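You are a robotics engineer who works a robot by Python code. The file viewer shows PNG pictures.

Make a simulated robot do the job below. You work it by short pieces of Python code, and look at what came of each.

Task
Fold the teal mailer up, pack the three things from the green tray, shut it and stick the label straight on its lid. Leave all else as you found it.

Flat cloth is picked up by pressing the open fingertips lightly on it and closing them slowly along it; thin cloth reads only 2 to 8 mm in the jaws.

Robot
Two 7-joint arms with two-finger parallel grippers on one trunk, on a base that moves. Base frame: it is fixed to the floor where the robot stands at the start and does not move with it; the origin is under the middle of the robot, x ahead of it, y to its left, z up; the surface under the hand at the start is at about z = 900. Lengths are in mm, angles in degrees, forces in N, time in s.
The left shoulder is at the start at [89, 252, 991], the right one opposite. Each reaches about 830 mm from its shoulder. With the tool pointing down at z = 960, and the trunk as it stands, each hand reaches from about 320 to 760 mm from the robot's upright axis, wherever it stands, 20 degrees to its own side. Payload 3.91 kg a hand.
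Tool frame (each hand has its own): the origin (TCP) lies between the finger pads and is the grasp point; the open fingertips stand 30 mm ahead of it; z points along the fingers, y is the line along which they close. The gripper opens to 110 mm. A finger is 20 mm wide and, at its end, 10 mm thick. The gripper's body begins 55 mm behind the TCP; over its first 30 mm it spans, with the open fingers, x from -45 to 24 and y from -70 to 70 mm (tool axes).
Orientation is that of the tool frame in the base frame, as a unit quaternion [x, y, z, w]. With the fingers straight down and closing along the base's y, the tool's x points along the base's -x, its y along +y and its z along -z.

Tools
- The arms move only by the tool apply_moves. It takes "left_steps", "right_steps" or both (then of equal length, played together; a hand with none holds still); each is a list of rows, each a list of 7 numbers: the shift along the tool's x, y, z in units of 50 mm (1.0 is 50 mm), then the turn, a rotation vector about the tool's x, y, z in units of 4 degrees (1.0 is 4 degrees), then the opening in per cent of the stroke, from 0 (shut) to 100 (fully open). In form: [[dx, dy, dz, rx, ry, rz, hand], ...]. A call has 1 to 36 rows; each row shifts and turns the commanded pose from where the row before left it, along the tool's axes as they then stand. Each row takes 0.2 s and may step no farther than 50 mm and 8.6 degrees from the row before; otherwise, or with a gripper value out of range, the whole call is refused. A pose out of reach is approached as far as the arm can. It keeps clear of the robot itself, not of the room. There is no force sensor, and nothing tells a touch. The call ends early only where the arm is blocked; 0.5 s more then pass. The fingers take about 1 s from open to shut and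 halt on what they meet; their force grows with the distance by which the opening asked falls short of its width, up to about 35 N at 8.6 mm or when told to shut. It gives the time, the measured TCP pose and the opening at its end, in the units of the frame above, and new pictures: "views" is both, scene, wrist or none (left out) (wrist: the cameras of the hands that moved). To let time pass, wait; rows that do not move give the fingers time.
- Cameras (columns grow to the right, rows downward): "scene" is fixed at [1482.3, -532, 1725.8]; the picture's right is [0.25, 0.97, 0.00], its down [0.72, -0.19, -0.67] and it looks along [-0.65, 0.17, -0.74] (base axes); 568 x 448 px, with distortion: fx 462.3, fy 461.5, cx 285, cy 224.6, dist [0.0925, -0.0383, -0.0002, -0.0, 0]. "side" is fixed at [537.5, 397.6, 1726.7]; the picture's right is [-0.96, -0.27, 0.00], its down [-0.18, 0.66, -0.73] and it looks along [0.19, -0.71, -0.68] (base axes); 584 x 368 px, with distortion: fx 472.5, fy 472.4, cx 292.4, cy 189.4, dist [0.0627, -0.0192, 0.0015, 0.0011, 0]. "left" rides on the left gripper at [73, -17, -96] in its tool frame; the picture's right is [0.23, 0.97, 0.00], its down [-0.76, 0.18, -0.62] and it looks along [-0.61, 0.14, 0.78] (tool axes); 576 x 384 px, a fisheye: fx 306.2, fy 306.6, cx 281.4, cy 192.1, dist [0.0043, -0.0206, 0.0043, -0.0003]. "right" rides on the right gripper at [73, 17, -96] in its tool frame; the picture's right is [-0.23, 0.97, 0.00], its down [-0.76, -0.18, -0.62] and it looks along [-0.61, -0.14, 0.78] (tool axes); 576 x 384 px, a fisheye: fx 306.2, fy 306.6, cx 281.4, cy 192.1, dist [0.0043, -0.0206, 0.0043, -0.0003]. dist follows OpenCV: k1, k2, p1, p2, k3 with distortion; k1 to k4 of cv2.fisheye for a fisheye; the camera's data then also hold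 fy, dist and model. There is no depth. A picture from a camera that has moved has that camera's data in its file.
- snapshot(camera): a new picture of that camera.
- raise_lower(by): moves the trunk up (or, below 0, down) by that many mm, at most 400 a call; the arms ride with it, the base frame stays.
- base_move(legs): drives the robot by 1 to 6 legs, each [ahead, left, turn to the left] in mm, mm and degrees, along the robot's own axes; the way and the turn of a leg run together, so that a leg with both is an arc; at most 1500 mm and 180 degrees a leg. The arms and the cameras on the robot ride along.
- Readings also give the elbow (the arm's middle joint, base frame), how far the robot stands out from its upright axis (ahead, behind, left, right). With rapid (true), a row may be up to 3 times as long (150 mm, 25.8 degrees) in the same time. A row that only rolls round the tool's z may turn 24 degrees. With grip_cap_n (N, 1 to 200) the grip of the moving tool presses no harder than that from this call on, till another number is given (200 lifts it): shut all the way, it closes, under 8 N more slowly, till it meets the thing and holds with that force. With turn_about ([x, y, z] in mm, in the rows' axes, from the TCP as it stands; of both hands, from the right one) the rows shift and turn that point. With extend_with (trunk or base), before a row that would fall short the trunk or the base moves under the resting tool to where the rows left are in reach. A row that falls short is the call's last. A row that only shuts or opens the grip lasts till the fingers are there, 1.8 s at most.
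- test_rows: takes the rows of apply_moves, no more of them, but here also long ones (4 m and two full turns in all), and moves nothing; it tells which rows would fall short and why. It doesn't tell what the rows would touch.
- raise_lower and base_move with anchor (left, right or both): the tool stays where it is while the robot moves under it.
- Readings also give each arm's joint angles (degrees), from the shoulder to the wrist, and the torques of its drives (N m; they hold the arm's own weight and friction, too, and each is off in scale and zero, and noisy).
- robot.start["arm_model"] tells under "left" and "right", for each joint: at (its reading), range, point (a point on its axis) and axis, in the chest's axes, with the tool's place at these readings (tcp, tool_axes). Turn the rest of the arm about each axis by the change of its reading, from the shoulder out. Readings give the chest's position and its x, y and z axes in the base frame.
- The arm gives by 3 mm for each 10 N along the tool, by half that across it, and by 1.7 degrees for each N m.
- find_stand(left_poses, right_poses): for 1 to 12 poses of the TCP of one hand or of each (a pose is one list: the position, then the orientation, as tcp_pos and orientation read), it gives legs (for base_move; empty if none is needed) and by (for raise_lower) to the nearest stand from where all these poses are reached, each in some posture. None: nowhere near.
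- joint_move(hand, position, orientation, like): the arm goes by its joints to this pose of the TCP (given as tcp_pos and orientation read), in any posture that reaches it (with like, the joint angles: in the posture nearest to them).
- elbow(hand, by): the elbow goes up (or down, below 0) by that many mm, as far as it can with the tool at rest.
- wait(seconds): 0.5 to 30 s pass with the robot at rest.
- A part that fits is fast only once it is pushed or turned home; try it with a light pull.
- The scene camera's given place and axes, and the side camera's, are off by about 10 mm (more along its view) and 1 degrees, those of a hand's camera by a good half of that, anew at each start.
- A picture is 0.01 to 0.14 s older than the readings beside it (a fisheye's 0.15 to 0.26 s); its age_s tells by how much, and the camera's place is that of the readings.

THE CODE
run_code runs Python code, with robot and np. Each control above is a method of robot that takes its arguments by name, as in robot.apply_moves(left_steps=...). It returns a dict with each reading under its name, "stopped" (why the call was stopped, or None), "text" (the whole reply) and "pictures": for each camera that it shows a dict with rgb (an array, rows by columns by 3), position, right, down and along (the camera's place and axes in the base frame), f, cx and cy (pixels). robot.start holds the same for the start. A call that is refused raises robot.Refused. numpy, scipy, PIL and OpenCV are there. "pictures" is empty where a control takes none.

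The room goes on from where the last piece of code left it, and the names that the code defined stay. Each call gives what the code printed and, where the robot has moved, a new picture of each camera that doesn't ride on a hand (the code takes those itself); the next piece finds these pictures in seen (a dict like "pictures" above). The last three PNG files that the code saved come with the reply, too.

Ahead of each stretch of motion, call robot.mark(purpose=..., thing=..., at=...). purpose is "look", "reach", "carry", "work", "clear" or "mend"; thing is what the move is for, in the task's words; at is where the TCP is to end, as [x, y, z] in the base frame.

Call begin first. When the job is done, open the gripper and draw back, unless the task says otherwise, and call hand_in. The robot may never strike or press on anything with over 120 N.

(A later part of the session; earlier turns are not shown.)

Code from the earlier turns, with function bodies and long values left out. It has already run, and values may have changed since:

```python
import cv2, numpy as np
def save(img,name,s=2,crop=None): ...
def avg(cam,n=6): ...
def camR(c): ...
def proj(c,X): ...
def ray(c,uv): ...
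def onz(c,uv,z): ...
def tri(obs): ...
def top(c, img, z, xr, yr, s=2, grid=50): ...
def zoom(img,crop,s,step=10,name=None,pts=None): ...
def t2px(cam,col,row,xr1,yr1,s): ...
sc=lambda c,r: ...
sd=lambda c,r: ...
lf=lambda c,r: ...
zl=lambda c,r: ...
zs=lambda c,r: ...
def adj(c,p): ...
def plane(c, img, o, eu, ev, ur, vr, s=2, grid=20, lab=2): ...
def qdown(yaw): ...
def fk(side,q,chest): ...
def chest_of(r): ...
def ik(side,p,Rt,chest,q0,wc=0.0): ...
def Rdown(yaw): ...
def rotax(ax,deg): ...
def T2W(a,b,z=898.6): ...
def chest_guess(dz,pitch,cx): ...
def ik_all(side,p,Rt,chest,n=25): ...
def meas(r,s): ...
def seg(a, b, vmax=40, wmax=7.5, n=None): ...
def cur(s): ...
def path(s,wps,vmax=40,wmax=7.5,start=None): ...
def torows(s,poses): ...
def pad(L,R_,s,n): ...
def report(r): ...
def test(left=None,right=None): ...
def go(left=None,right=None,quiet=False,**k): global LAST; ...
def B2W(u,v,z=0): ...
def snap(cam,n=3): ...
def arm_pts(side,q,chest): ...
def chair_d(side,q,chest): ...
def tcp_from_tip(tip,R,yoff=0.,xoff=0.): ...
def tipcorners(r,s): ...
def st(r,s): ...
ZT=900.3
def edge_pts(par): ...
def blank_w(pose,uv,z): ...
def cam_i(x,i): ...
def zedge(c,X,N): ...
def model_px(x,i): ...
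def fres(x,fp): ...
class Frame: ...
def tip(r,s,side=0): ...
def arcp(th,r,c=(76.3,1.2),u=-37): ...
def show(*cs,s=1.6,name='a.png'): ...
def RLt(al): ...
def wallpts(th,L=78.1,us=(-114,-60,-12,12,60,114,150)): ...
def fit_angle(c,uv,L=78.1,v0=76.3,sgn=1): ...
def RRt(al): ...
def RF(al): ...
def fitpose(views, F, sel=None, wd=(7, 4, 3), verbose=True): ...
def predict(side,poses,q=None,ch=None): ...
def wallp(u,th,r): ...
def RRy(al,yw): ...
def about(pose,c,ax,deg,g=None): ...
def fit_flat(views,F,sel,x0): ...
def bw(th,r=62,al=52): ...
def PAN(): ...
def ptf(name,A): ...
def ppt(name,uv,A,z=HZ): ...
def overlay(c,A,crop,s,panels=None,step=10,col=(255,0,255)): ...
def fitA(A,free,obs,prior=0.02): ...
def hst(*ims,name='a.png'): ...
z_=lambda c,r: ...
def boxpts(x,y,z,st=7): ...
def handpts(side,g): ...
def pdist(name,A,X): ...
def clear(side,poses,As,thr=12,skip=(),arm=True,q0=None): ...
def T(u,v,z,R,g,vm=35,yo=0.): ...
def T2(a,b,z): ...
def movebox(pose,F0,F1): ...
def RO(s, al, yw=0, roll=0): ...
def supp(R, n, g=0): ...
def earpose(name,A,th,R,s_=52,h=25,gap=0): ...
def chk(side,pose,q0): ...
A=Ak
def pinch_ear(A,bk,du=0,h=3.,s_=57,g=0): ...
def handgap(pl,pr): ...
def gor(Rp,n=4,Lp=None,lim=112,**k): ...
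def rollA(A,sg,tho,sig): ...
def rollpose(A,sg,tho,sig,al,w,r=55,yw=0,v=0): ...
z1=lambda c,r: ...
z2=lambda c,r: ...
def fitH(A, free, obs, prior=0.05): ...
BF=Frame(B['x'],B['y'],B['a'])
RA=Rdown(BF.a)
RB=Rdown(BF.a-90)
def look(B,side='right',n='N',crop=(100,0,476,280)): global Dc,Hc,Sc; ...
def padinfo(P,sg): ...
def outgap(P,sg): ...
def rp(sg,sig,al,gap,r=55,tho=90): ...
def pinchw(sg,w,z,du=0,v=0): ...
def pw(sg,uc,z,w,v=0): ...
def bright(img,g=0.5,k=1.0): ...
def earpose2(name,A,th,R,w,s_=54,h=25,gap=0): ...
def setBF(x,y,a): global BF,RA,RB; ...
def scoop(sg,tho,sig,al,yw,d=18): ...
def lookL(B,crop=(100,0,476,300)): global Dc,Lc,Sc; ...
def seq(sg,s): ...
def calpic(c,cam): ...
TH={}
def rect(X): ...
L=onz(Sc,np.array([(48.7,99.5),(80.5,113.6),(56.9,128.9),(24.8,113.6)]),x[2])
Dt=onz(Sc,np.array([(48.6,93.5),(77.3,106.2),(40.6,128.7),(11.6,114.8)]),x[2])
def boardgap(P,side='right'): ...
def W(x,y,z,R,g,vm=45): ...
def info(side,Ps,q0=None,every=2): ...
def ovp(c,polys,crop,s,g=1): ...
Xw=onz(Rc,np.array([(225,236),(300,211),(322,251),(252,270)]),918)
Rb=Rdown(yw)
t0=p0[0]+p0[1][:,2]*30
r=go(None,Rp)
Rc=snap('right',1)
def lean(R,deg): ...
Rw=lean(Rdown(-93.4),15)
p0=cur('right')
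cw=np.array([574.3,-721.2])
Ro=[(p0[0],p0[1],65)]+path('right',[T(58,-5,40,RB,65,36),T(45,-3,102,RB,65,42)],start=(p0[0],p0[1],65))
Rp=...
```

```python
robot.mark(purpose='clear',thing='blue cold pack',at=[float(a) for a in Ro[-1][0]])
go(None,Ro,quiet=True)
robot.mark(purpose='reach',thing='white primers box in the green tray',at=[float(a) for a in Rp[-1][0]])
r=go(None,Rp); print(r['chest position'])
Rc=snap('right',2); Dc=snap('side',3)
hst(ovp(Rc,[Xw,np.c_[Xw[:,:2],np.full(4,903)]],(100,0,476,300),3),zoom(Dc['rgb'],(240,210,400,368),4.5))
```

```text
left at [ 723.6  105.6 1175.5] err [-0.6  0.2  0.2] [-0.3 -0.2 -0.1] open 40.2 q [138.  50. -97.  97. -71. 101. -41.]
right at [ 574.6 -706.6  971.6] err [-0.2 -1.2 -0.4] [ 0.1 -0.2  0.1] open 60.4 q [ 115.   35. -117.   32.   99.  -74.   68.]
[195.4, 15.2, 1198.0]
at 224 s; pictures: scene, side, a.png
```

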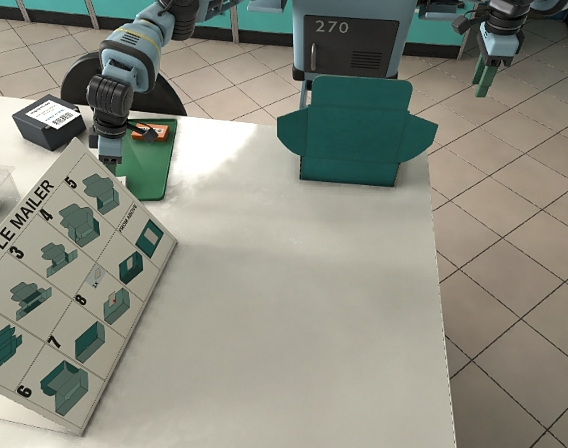

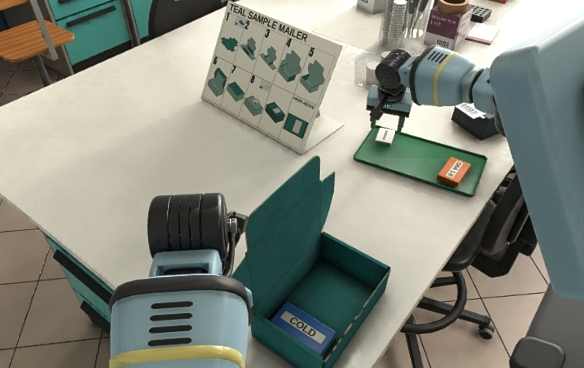

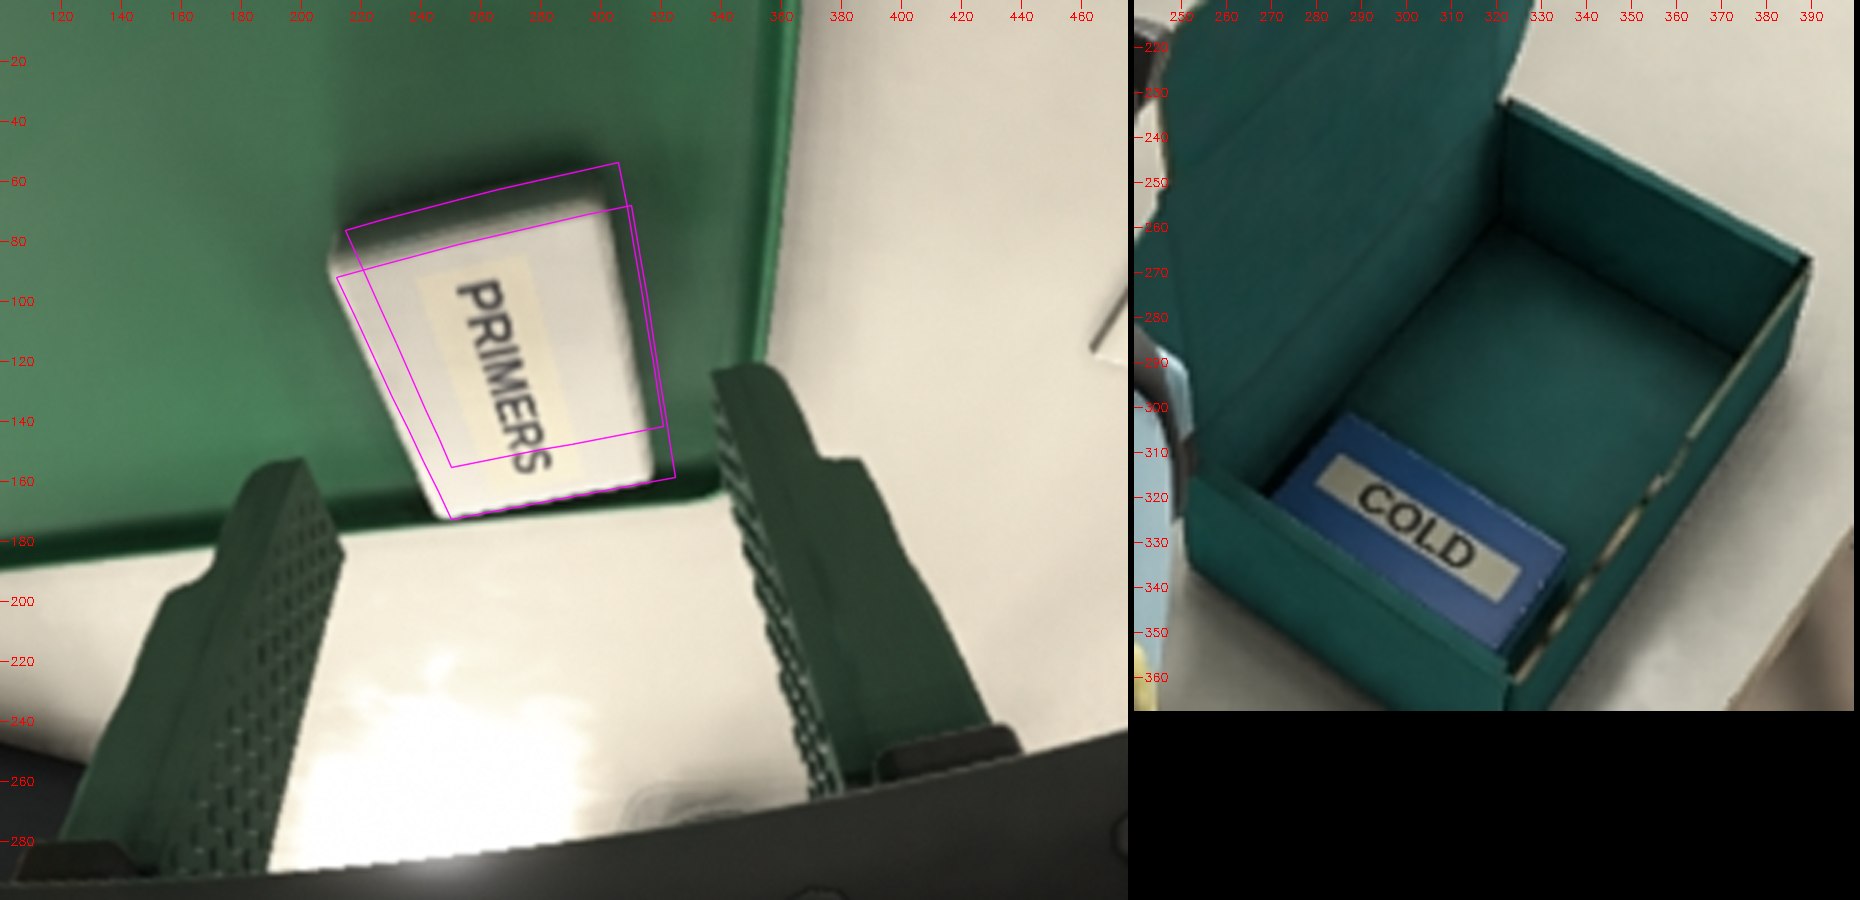

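```python
Xw2=onz(Rc,np.array([(209,87),(302,66),(318.5,160),(245,173.5)]),919); print(rect(Xw2))
cw=Xw2.mean(0)[:2]; 
Rp=path('right',[W(cw[0],cw[1]+4,924,Rw,58,22),W(cw[0],cw[1],908.8,Rw,58,9)])
robot.mark(purpose='reach',thing='white primers box in the green tray',at=[float(a) for a in Rp[-1][0]])
r=go(None,Rp+[(Rp[-1][0],Rw,30)],grip_cap_n=15); print(np.round(tip(r,'right'),1),r['right_joint torques'])
Rc=snap('right',1); hst(zoom(Rc['rgb'],(100,0,476,300),2.5,20))
```

```text
(array([ 571.9, -718.9,  919. ]), np.float64(45.2), np.float64(-4.4), np.float64(65.1), np.float64(-94.9))
left at [ 723.8  105.4 1175.2] err [-0.4 -0.  -0.1] [-0.3 -0.2 -0.1] open 40.2 q [138.  50. -97.  97. -71. 101. -41.]
right at [ 573.1 -711.8  936.8] err [ 0.7 -0.7 -1. ] [-0.1 -0.1  0.1] open 44.3 q [ 110.   33. -116.   27.   99.  -71.   66.]
[ 572.7 -719.6  907.8] [20.45, 0.76, 2.96, -2.31, -0.19, 0.06, 0.07]
at 226 s; pictures: scene, side, a.png
```

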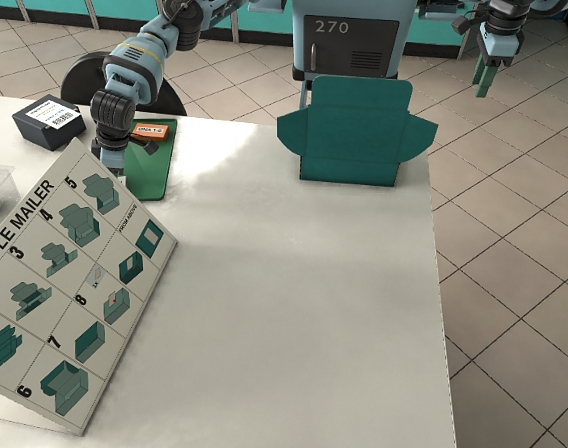

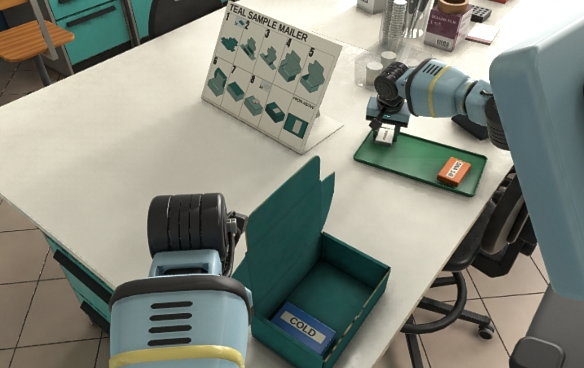

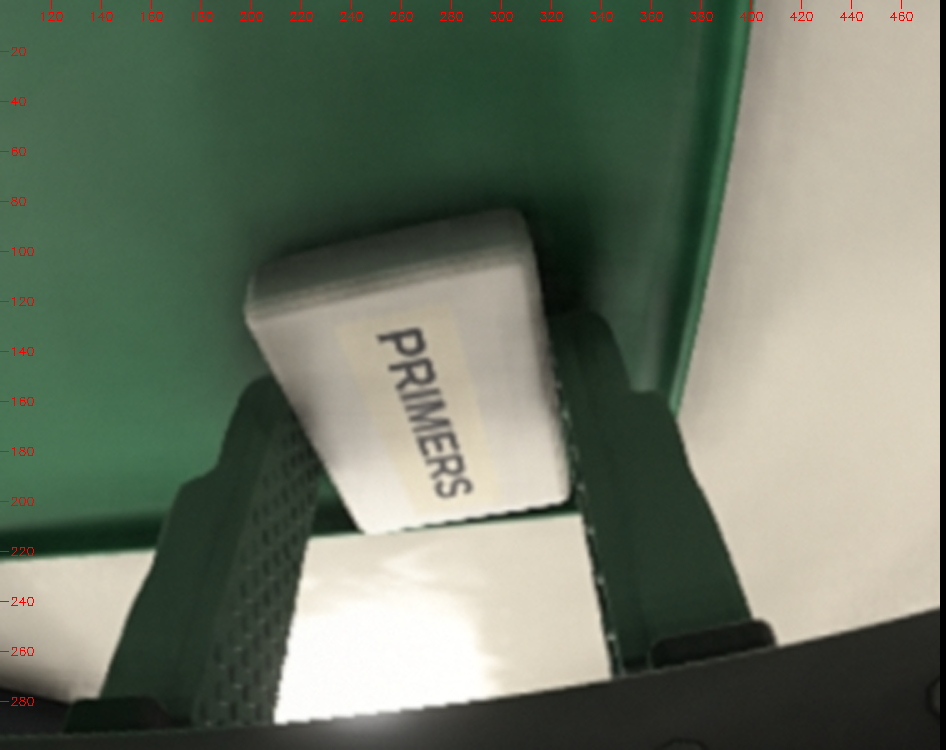

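```python
p0=cur('right'); t0=p0[0]+p0[1][:,2]*30; RBl=lean(RB,15)
Rp=path('right',[W(t0[0],t0[1]+8,945,Rw,30,20),W(t0[0]-3,t0[1]+60,1000,lean(Rdown(-88),15),30,40),T(-200,0,120,lean(rotax([0,0,1],-22)@RB,15),30,48),T(-45,-14,112,RBl,30,45),T(-12,-22,75,RBl,30,30),T(-8.5,-27,28,RBl,30,25),T(-8.5,-30,6,RBl,30,8)])
clear('right',Rp,A,thr=10,skip=[('f','base')]); info('right',Rp,every=5)
robot.mark(purpose='carry',thing='white primers box into the mailer',at=[float(a) for a in Rp[-1][0]])
r=go(None,Rp); print(np.round(BF.b(tip(r,'right')),1),r['right_joint torques'])
Rc=snap('right',1); Dc=snap('side',4); hst(zoom(bright(Rc['rgb'],.7),(0,0,576,330),1.8,20),zoom(Dc['rgb'],(420,130,510,205),8))
```

```text
0 [ 113   35 -116   32   98  -73   69] margin 30 chair 206 board 82
5 [ 132   48 -119   82   91  -78   86] margin 28 chair 242 board 171
10 [ 136   40 -115  112   90  -77   95] margin 32 chair 282 board 334
15 [ 131   15 -107  101   92  -73   84] margin 38 chair 336 board 441
20 [ 122    6 -113   93   84  -67   87] margin 29 chair 335 board 442
22 [ 120    6 -114   92   83  -66   87] margin 29 chair 333 board 437
left at [ 723.7  105.5 1175.4] err [-0.5  0.1  0.1] [-0.3 -0.2 -0.1] open 40.2 q [137.  50. -97.  97. -71. 101. -41.]
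right at [ 638.7 -144.6  936.2] err [ 0.7 -0.9  0.9] [-0.  -0.2  0.3] open 44.2 q [ 121.    5. -116.   91.   85.  -63.   87.]
[ -9.  -31.    6.9] [16.15, 0.99, 6.79, -1.41, -0.29, 0.09, 0.06]
at 231 s; pictures: scene, side, a.png
```

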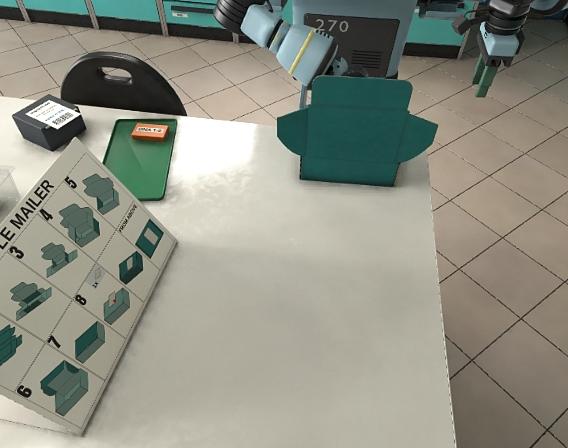

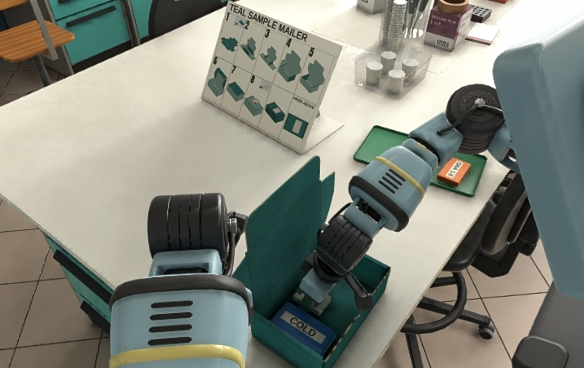

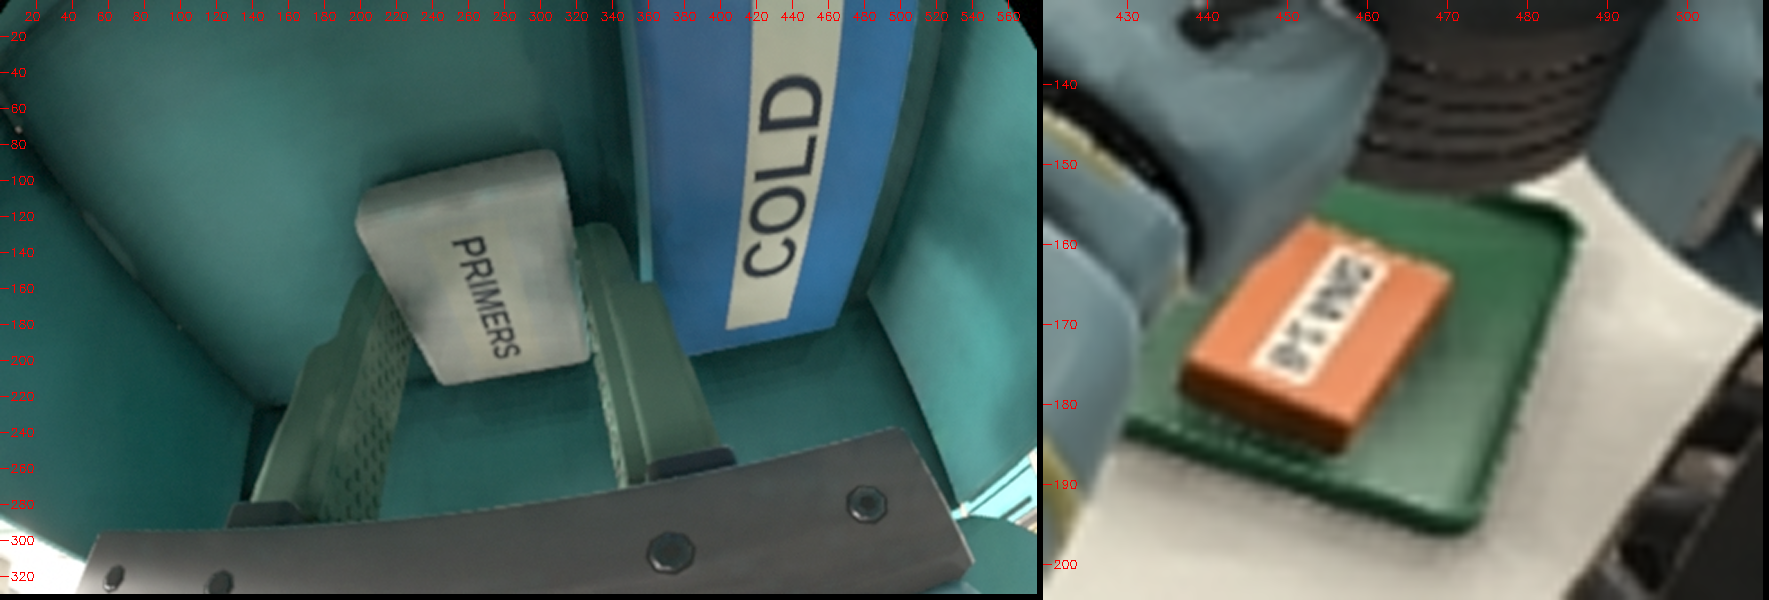

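```python
p0=cur('right'); co=np.array([384.6,-615.6]); Ror=Rdown(-110.1)
Ro=[(p0[0],p0[1],50.5)]+path('right',[T(-9,-24,40,RBl,50.5,36),T(-22,-8,102,lean(RB,10),56,42)],start=(p0[0],p0[1],50.5))
Rp=path('right',[T(-150,12,118,lean(rotax([0,0,1],-28)@RB,6),70,48),W(425,-545,1005,Rdown(-98),76,48),W(co[0]+4,co[1]+8,975,Ror,76,40),W(co[0],co[1],950,Ror,76,30)],start=Ro[-1])
clear('right',Ro+Rp,A,thr=9,skip=[('f','base')]); info('right',Ro+Rp+[W(co[0],co[1],906,Ror,70)[:3]],every=4)
robot.mark(purpose='clear',thing='white primers box',at=[float(a) for a in Ro[-1][0]])
go(None,Ro,quiet=True)
robot.mark(purpose='reach',thing='orange DNA box in the green tray',at=[float(a) for a in Rp[-1][0]])
r=go(None,Rp); print(round(chair_d('right',r['right_joint angles'],chest_of(r))),r['right_elbow'])
Rc=snap('right',4); Rlab=Rc
hst(ovp(Rc,[TH['orange'],L,Dt],(0,0,576,384),2.6))
```

```text
0 [ 121    5 -116   91   85  -63   87] margin 28 chair 339 board 433
4 [ 131   15 -109   99   99  -73   87] margin 38 chair 338 board 433
8 [ 136   36 -114  110  101  -76  103] margin 33 chair 300 board 379
12 [ 141   61 -122  110  100  -81  106] margin 25 chair 223 board 295
16 [ 141   76 -127   97   96  -83  106] margin 20 chair 135 board 288
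18 [ 134   75 -130   95   95  -72  105] margin 17 chair 130 board 287
left at [ 724.   105.5 1175.3] err [-0.2  0.1  0. ] [-0.3 -0.2 -0.1] open 40.2 q [137.  50. -97.  97. -71. 101. -41.]
right at [ 384.6 -617.   978.5] err [ 0.  -1.4 -1.5] [ 0.1 -0.1  0.1] open 75.4 q [ 133.   77. -122.   96.   94.  -80.  104.]
135 [86.1, -559.4, 1216.7]
at 236 s; pictures: scene, side, a.png
```

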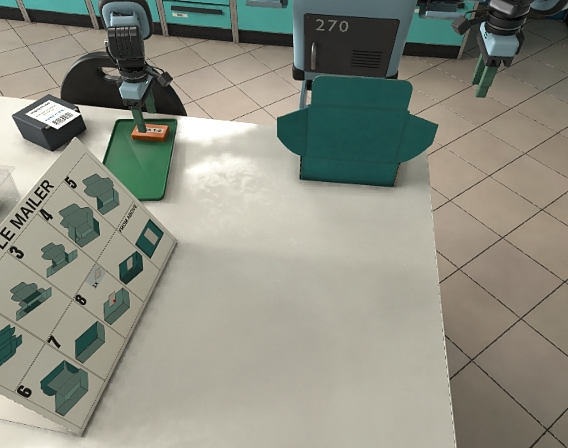

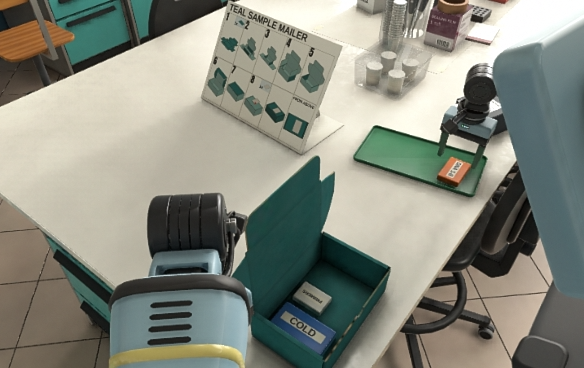

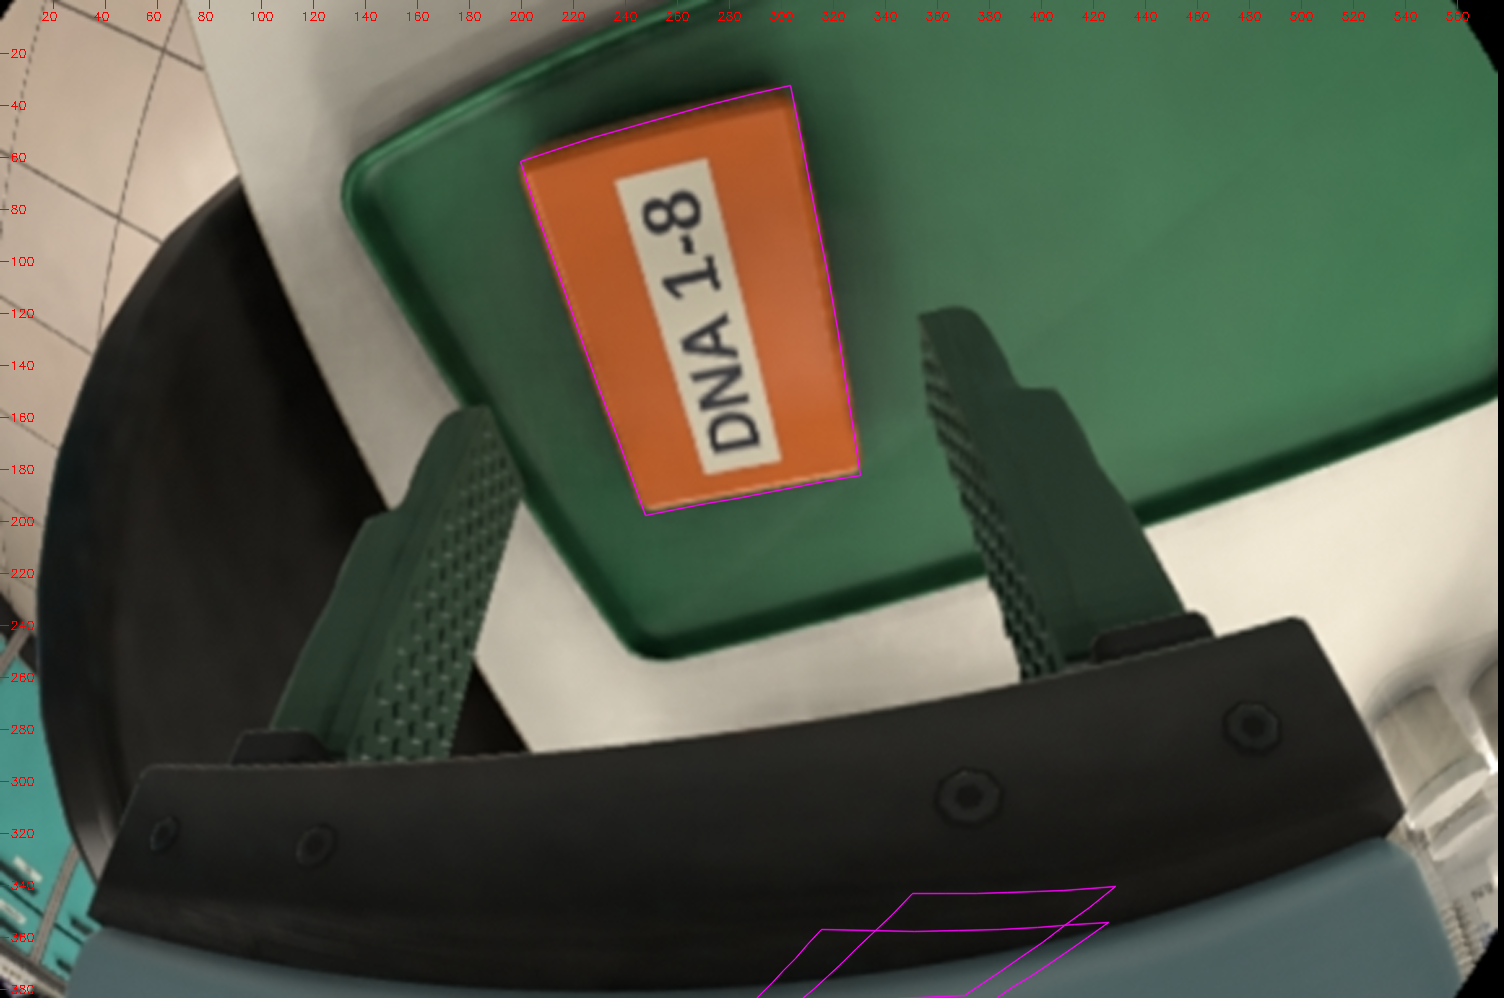

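```python
co=np.array([384.3,-616.2])
Rp=path('right',[W(co[0],co[1],926,Ror,72,26),W(co[0],co[1],906.8,Ror,68,12)])
robot.mark(purpose='reach',thing='orange DNA box in the green tray',at=[float(a) for a in Rp[-1][0]])
r=go(None,Rp+[(Rp[-1][0],Ror,38)],grip_cap_n=15); print(np.round(tip(r,'right'),1),round(chair_d('right',r['right_joint angles'],chest_of(r))),r['right_elbow'])
Dc=snap('side',4)
Xw=onz(Dc,np.array([(304.5,281),(333.5,296.5),(321.5,312),(292.5,295.5)]),ZT+17.5); print(np.round([BF.b(x) for x in Xw],1))
hst(ovp(Dc,[[BF.w(u,v,18) for u,v in [(-31.4,-63),(13.4,-63),(13.4,2),(-31.4,2)]],[BF.w(u,v,20.5) for u,v in [(29.7,-64),(87.7,-64),(87.7,52),(29.7,52)]]],(240,220,400,368),6))
```

```text
left at [ 723.9  105.5 1175.2] err [-0.3  0.1 -0.1] [-0.3 -0.2 -0.1] open 40.2 q [137.  50. -97.  97. -71. 101. -41.]
right at [ 384.7 -616.8  935.3] err [ 0.4 -0.6 -1.5] [-0.1 -0.3  0.1] open 54.5 q [ 128.   76. -122.   95.   93.  -74.  104.]
[ 384.9 -616.8  905.3] 128 [90.9, -558.4, 1209.9]
[[-29.4 -62.2  17.5]
 [-33.2   5.5  17.5]
 [ 10.2   5.6  17.5]
 [ 13.2 -61.6  17.5]]
at 238 s; pictures: scene, side, a.png
```

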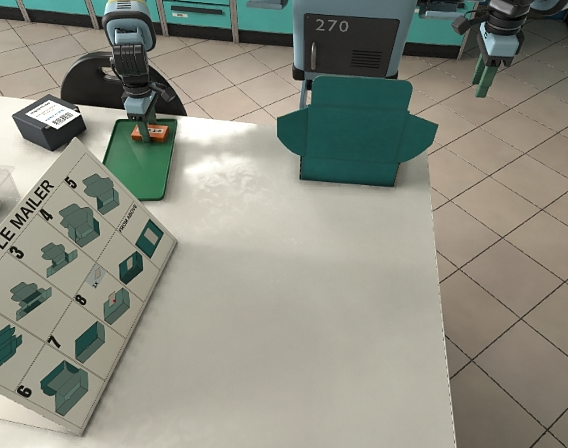

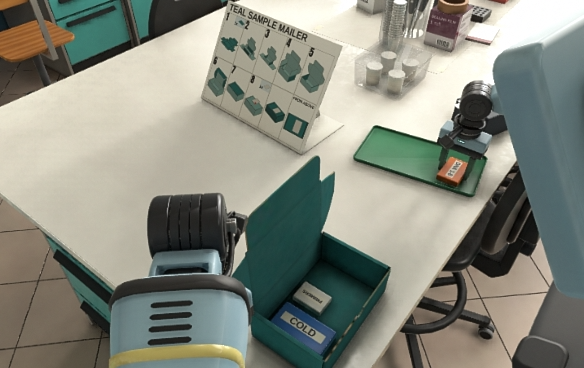

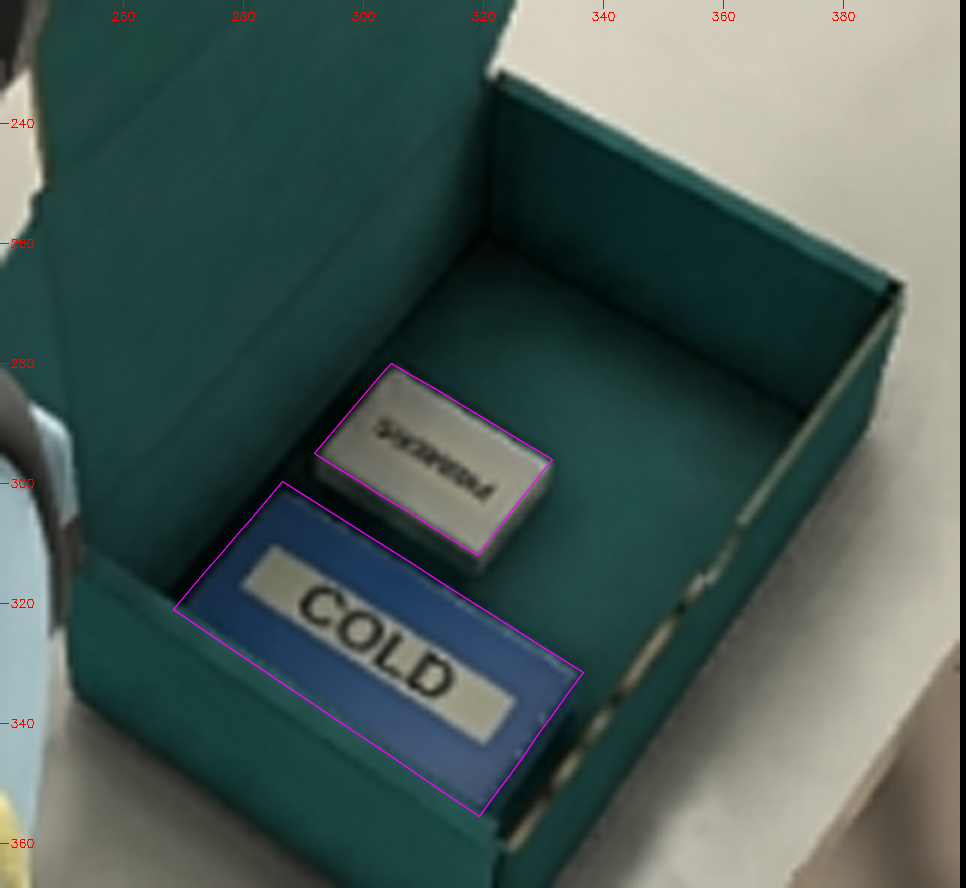

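```python
p0=cur('right'); t0=p0[0]+p0[1][:,2]*30
Rp=path('right',[W(t0[0]+1,t0[1]+2,945,Ror,38,20),W(t0[0]+25,t0[1]+45,1000,Rdown(-100),38,38),T(-190,18,120,rotax([0,0,1],-28)@RB,38,48),T(-72,16,112,RB,38,42),T(-61.5,16,75,RB,38,28),T(-61.7,16,26,RB,38,25),T(-61.7,16.5,3.6,RB,38,8)])
clear('right',Rp,A,thr=5,skip=[('f','base')]); info('right',Rp,every=5)
robot.mark(purpose='carry',thing='orange DNA box into the mailer',at=[float(a) for a in Rp[-1][0]])
r=go(None,Rp); print(np.round(BF.b(tip(r,'right')),1),r['right_joint torques'])
Rc=snap('right',1); hst(zoom(bright(Rc['rgb'],.7),(0,0,576,330),2.2,20))
```

```text
0 [ 130   77 -121   95   93  -77  105] margin 26 chair 134 board 287
5 [ 136   66 -116  108   99  -85  102] margin 30 chair 199 board 287
10 [ 131   37 -108  107  105  -80   93] margin 35 chair 283 board 374
15 [ 125   18 -105   97  103  -78   75] margin 37 chair 323 board 437
20 [ 118   15 -110   96   96  -71   77] margin 37 chair 306 board 415
21 [ 117   15 -111   96   95  -71   77] margin 36 chair 305 board 414
left at [ 723.7  105.4 1175.4] err [-0.5 -0.   0.1] [-0.3 -0.2 -0.1] open 40.2 q [137.  50. -97.  97. -71. 101. -41.]
right at [ 582.7 -179.6  934.3] err [-0.3  0.2  0.4] [0. 0. 0.] open 54.5 q [ 117.   16. -110.   96.   95.  -71.   77.]
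[-61.6  16.9   4. ] [16.23, 0.51, 7.45, -0.92, 0.1, -0.08, -0.05]
at 243 s; pictures: scene, side, a.png
```

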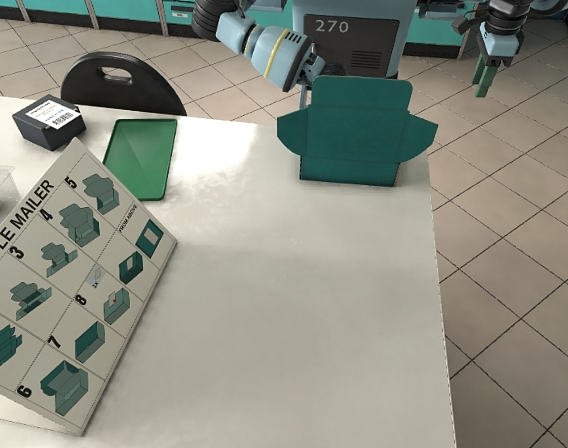

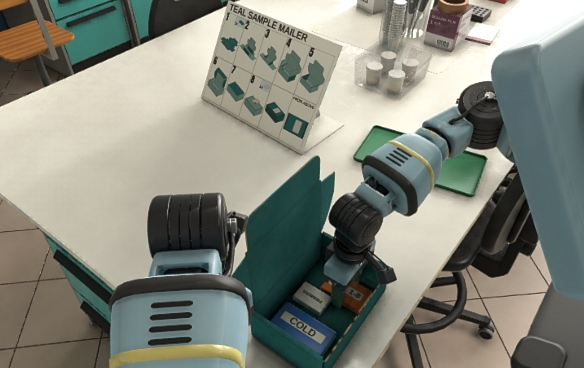

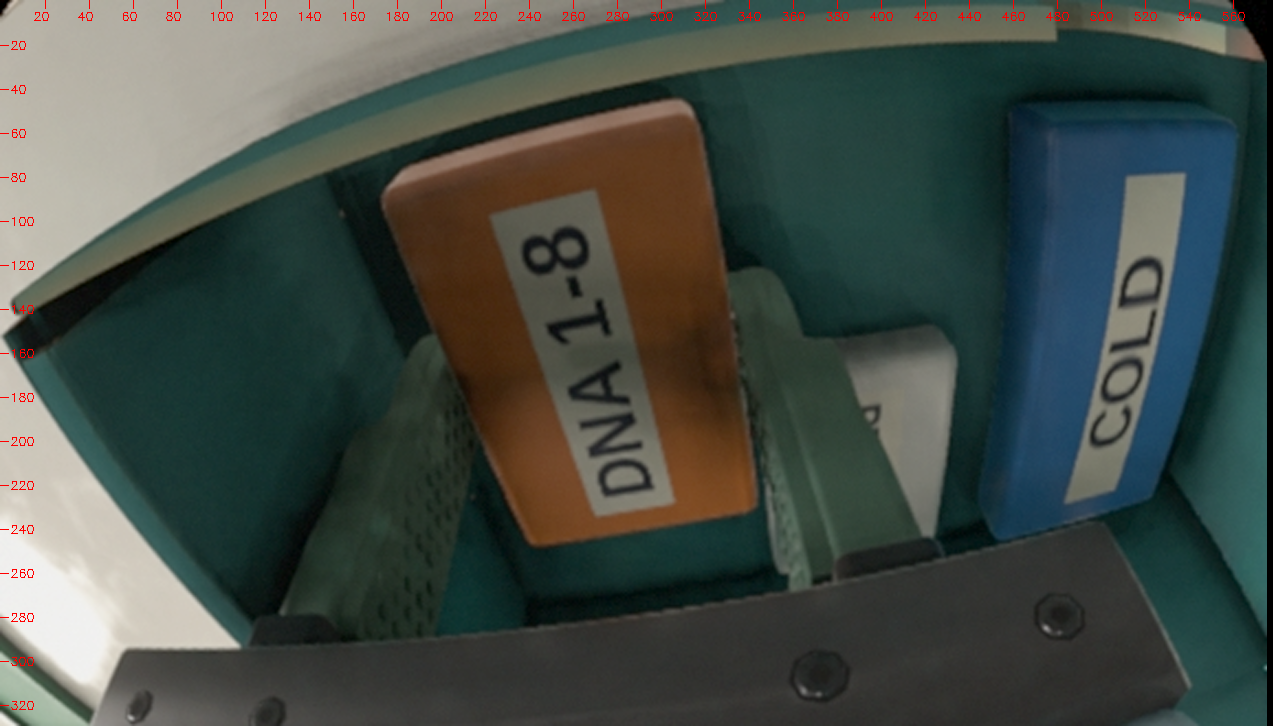

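```python
Sc=snap('scene',6); Dc=snap('side',6); pn=['base','back','lid','tuck','dP','dN']
hst(overlay(Sc,A,(260,60,450,200),5.5,panels=pn),overlay(Dc,A,(210,145,350,345),4.2,panels=pn))
print({k:round(float(v),1) for k,v in A.items()})
```

```text
{'x': 620.2, 'y': -127.9, 'a': 69.3, 'front': 89.5, 'back': 87.0, 'lid': 1.6, 'tuck': 0.0, 'dP': 1.5, 'dN': -12.0, 'ebP': 90.0, 'ebN': 90.0, 'efP': 90.0, 'efN': 90.0, 'oN': 90.0, 'sN': 90.0, 'iN': 90.0, 'oP': 90.0, 'sP': 90.0, 'iP': 90.0}
at 243 s; pictures: a.png
```

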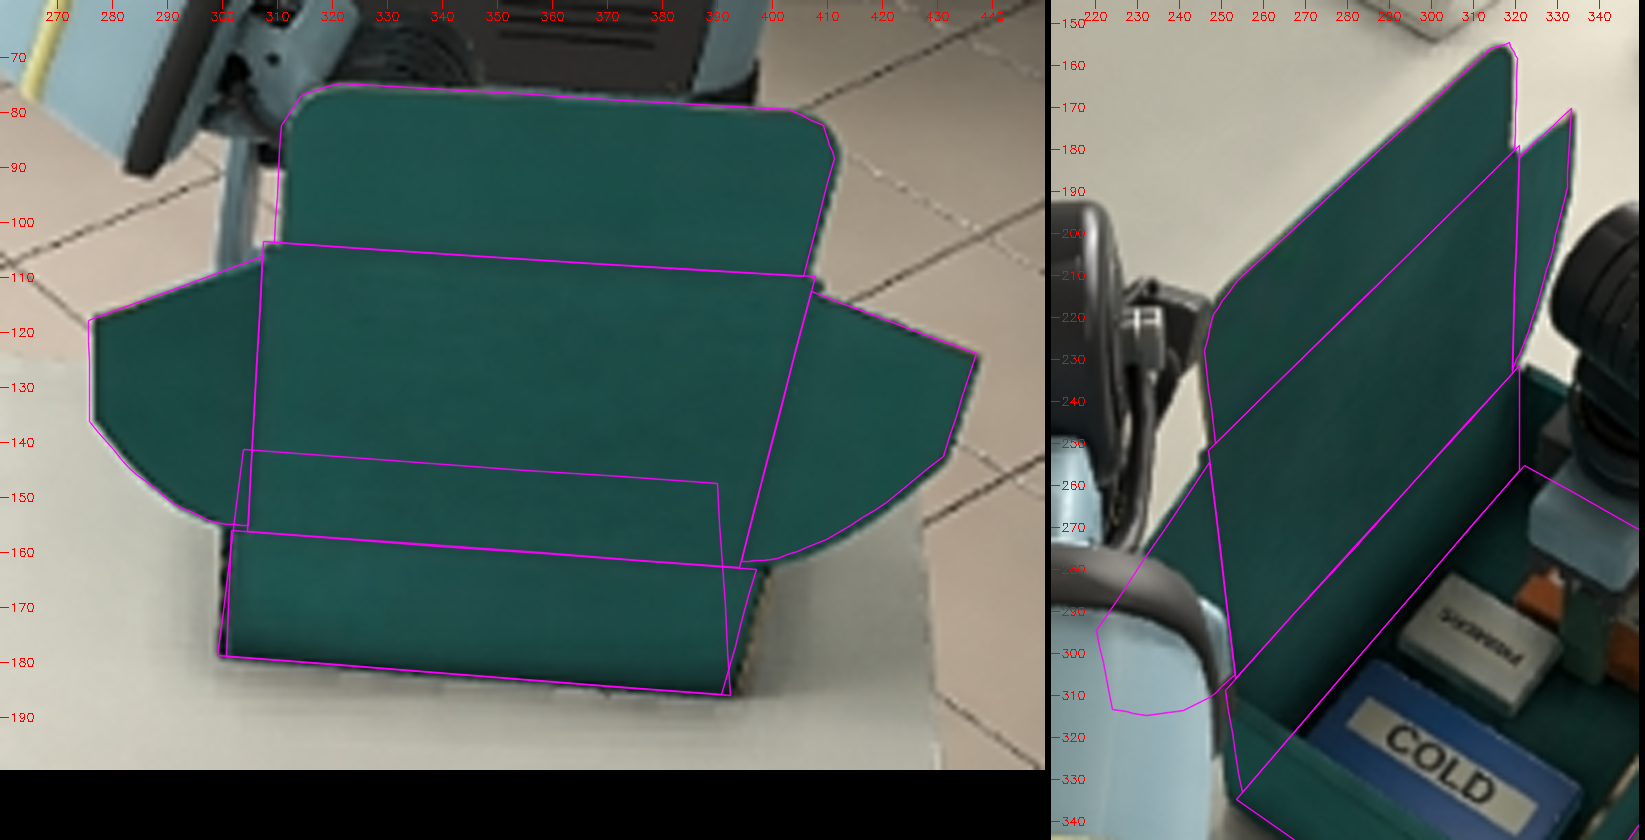

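```python
o=BF.w(1.2,-0.3,0); setBF(o[0],o[1],BF.a)
def flappose(sg,A,ph,al,ro,a=52,b=92,gap=0,yw=0):
    nm='dP' if sg>0 else 'dN'; B=dict(A); B[nm]=ph; Rm,_=ptf(nm,B); n=-Rm[:,2]; X=ppt(nm,[(sg*(107+a),-156-b)],B,z=0)[0]; R=RO(sg,al,yw,ro)
    return (tcp_from_tip(X+n*(9.5*abs(R[:,1]@n)+9.5*abs(R[:,0]@n)+gap),R),R,0)
def tuckpinch(A,u,r,w,lift=0):
    Rm,_=ptf('tuck',A); X=ppt('tuck',[(u,-306-r)],A)[0]; d=-Rm[:,1]    # d: towards the tuck's free edge
    z=-d; x=-BF.u; y=np.cross(z,x); R=np.c_[x,y,z]
    return (tcp_from_tip(X+d*lift,R),R,w)
print(np.round(tuckpinch(A,45,20,0)[1]-RA,2).max(), np.round(BF.b(ppt('tuck',[(45,-326),(45,-377)],A)),1) if False else [np.round(BF.b(x),1) for x in ppt('tuck',[(45,-326),(45,-377)],A)])
FS=[(-12,14,12),(8,15,10),(30,16,6),(52,17,1),(74,17,-5),(96,16,-11),(116,14,-16),(134,12,-20),(149,10,-22),(159,9,-23),(165,9,-23)]
Rf=[flappose(-1,A,*s) for s in FS]
p0=cur('right')
Ro=[(p0[0],p0[1],60)]+path('right',[T(-62,17,45,RB,60,40),T(-66,15,104,RB,58,42)],start=(p0[0],p0[1],60))
Rp=path('right',[T(-140,0,140,RO(-1,6,0,2),20,45),T(-205,-60,165,RO(-1,12,0,6),0,45),T(-205,-112,172,RO(-1,14,0,10),0,40),flappose(-1,A,-12,14,12,gap=12)+(35,)],start=Ro[-1])
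Lh=tuckpinch(A,45,20,40)
Lp=path('left',[T(170,-60,318,RA,40,45),tuckpinch(A,70,20,40,lift=72)+(45,),tuckpinch(A,45,20,40,lift=45)+(35,),tuckpinch(A,45,20,24)+(25,)])
print(len(Ro),len(Rp),len(Lp))
print('R'); clear('right',Ro+Rp+Rf,[A]*len(Ro+Rp)+[dict(A,dN=s[0]) for s in FS],thr=10,skip=[('f','base'),('f','iN'),('f','sN'),('f','efN'),('f','ebN')]); info('right',Ro+Rp+Rf,every=4)
print('L'); clear('left',Lp,A,thr=9); info('left',Lp,every=3)
print([handgap(Lh,P) for P in Rf])
```

```text
0.02 [array([ 45. , -84.6, 250.5]), array([ 45. , -85.8, 301.5])]
5 9 10
R
0 [('f-', 'oN', 9), ('body', 'oN', 9), ('body', 'sN', 9), ('body', 'iN', 9)]
1 [('f-', 'oN', 10)]
12 [('f+', 'dN', 7), ('f-', 'dN', 8)]
14 [('f+', 'dN', 2), ('f-', 'dN', -1)]
15 [('f+', 'dN', 0), ('f-', 'dN', 1)]
16 [('f+', 'dN', -1), ('f-', 'dN', 4)]
17 [('f+', 'dN', -1), ('f-', 'dN', 7)]
18 [('f+', 'dN', -1), ('f-', 'dN', 9)]
19 [('f+', 'dN', 0), ('f-', 'dN', 9)]
20 [('f+', 'dN', -1), ('f-', 'dN', 8)]
21 [('f+', 'dN', -1), ('f-', 'dN', 6)]
22 [('f+', 'dN', -1), ('f-', 'dN', 4)]
23 [('f+', 'dN', 0), ('f-', 'dN', 2)]
24 [('f+', 'dN', 0), ('f-', 'dN', 1)]
0 [ 117   15 -110   96   95  -71   77] margin 37 chair 300 board 414
4 [ 126   18 -104   97  104  -80   75] margin 35 chair 322 board 434
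8 [126  34 -99  88 113 -85  51] margin 30 chair 271 board 323
12 [122  20 -98  53 119 -96  34] margin 19 chair 308 board 269
16 [124  30 -97  77 117 -86  46] margin 29 chair 283 board 314
20 [ 131   32 -100  106   96  -68   71] margin 38 chair 298 board 409
24 [ 132   23 -103  101   88  -68   77] margin 38 chair 325 board 431
L
0 [138  44 -96  91 -70 103 -40] margin 12 
3 [140  25 -95  70 -67 106 -41] margin 9 
6 [137  11 -95  57 -67 105 -41] margin 10 
9 [133  13 -97  64 -69  99 -37] margin 16 
[93, 100, 102, 98, 94, 91, 91, 79, 63, 54, 50]
at 243 s; pictures: none, as the robot has not moved
```

```python
robot.mark(purpose='clear',thing='orange DNA box',at=[float(a) for a in Ro[-1][0]])
go(None,Ro,quiet=True)
robot.mark(purpose='reach',thing='teal mailer: lid top and right dust flap',at=[float(a) for a in Rp[-1][0]])
r=go(Lp+[tuckpinch(A,45,20,0),tuckpinch(A,45,20,0,lift=-4)],Rp,grip_cap_n=200); print(np.round(BF.b(tip(r,'left')),1),np.round(BF.b(tip(r,'right')),1))
Rc=snap('right',1); Lc=snap('left',1); Sc=snap('scene',2); pn=['base','back','lid','tuck','dP','dN']
hst(overlay(Rc,A,(0,0,576,330),1.6,step=0,panels=pn),overlay(Sc,A,(240,30,450,200),3.5,panels=pn))
```

```text
left at [ 713.8 -113.8 1181.6] err [-2.7  1.   4.8] [-0.2 -0.2 -0.1] open 2.4 q [135.  13. -98.  65. -67.  98. -37.]
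right at [ 680.6 -320.4 1101.7] err [ 0.5 -0.2  1.2] [-0.2 -0.2  0.3] open 0.2 q [123.  15. -98.  49. 120. -96.  34.]
[ 44.9 -81.8 251.3] [-152.9 -118.1  172.9]
at 248 s; pictures: scene, side, a.png
```

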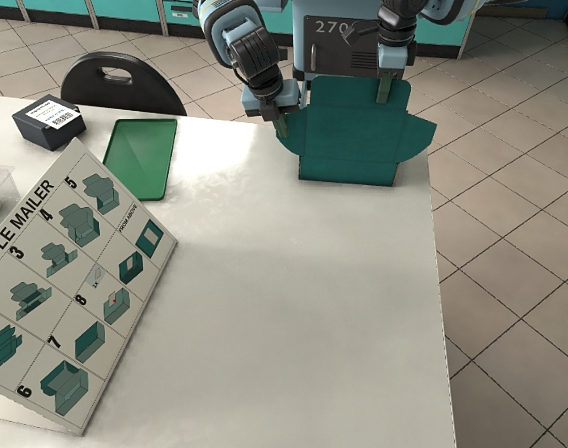

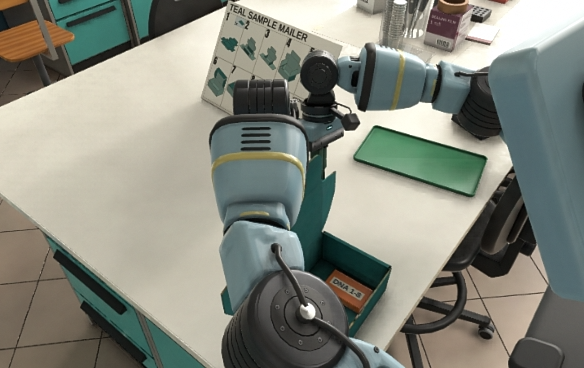

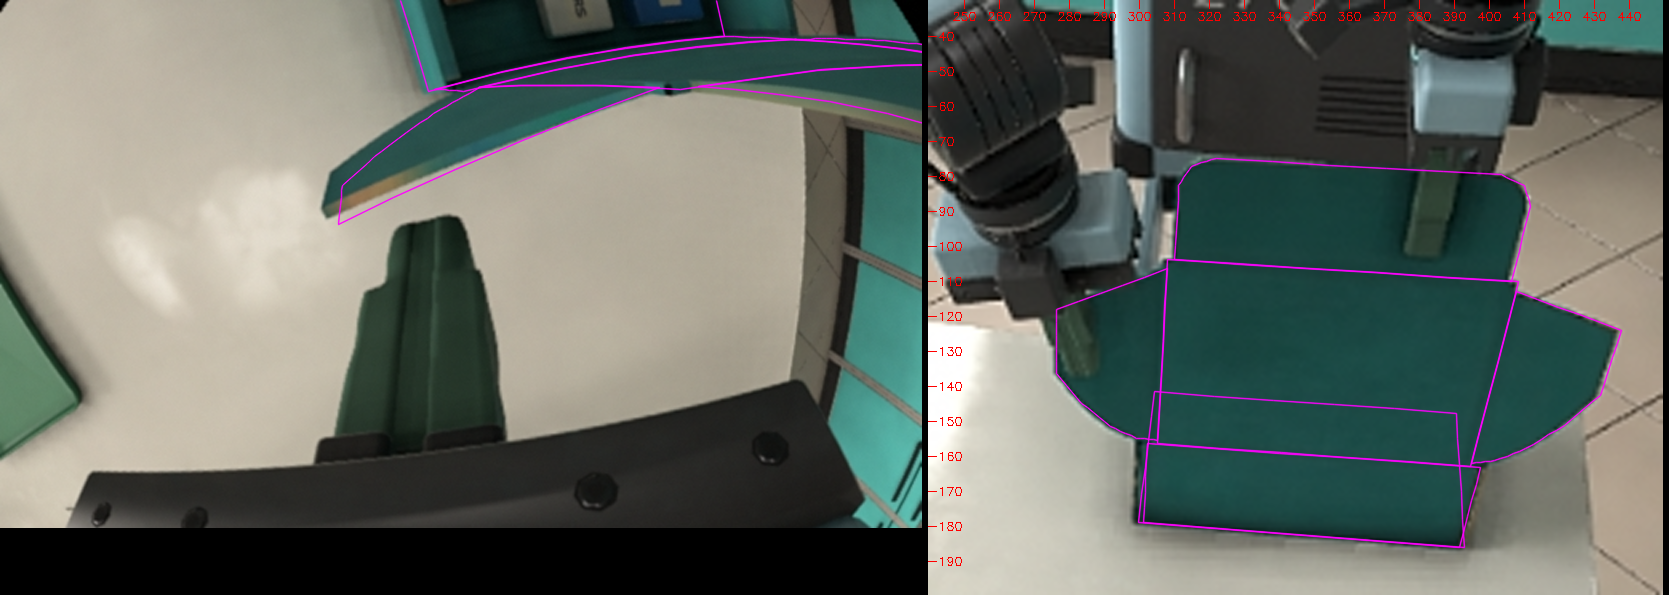

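```python
A.update(lid=2.5,tuck=-1)
Rf=[flappose(-1,A,*s) for s in FS]
robot.mark(purpose='work',thing='teal mailer: fold the right dust flap in',at=[float(a) for a in Rf[-1][0]])
r=go(None,Rf); print(np.round(BF.b(tip(r,'left')),1),np.round(BF.b(tip(r,'right')),1))
Rc=snap('right',2); Sc=snap('scene',2); B=dict(A,dN=165)
hst(overlay(dict(Rc,rgb=bright(Rc['rgb'],.7)),B,(60,0,500,300),2.4,step=20,panels=pn),overlay(Sc,B,(240,30,450,200),3.5,panels=pn))
```

```text
left at [ 715.4 -113.2 1181.9] err [-1.1  1.6  5.1] [-0.2  0.  -0.4] open 2.4 q [135.  13. -99.  65. -66.  98. -37.]
right at [ 638.4 -202.6 1100.3] err [-2.2  0.5 -0.1] [-0.1 -0.1  0.3] open 0.2 q [ 133.   23. -103.  102.   89.  -68.   77.]
[ 46.  -82.9 251.6] [-60.  -54.7 172.7]
at 251 s; pictures: scene, side, a.png
```

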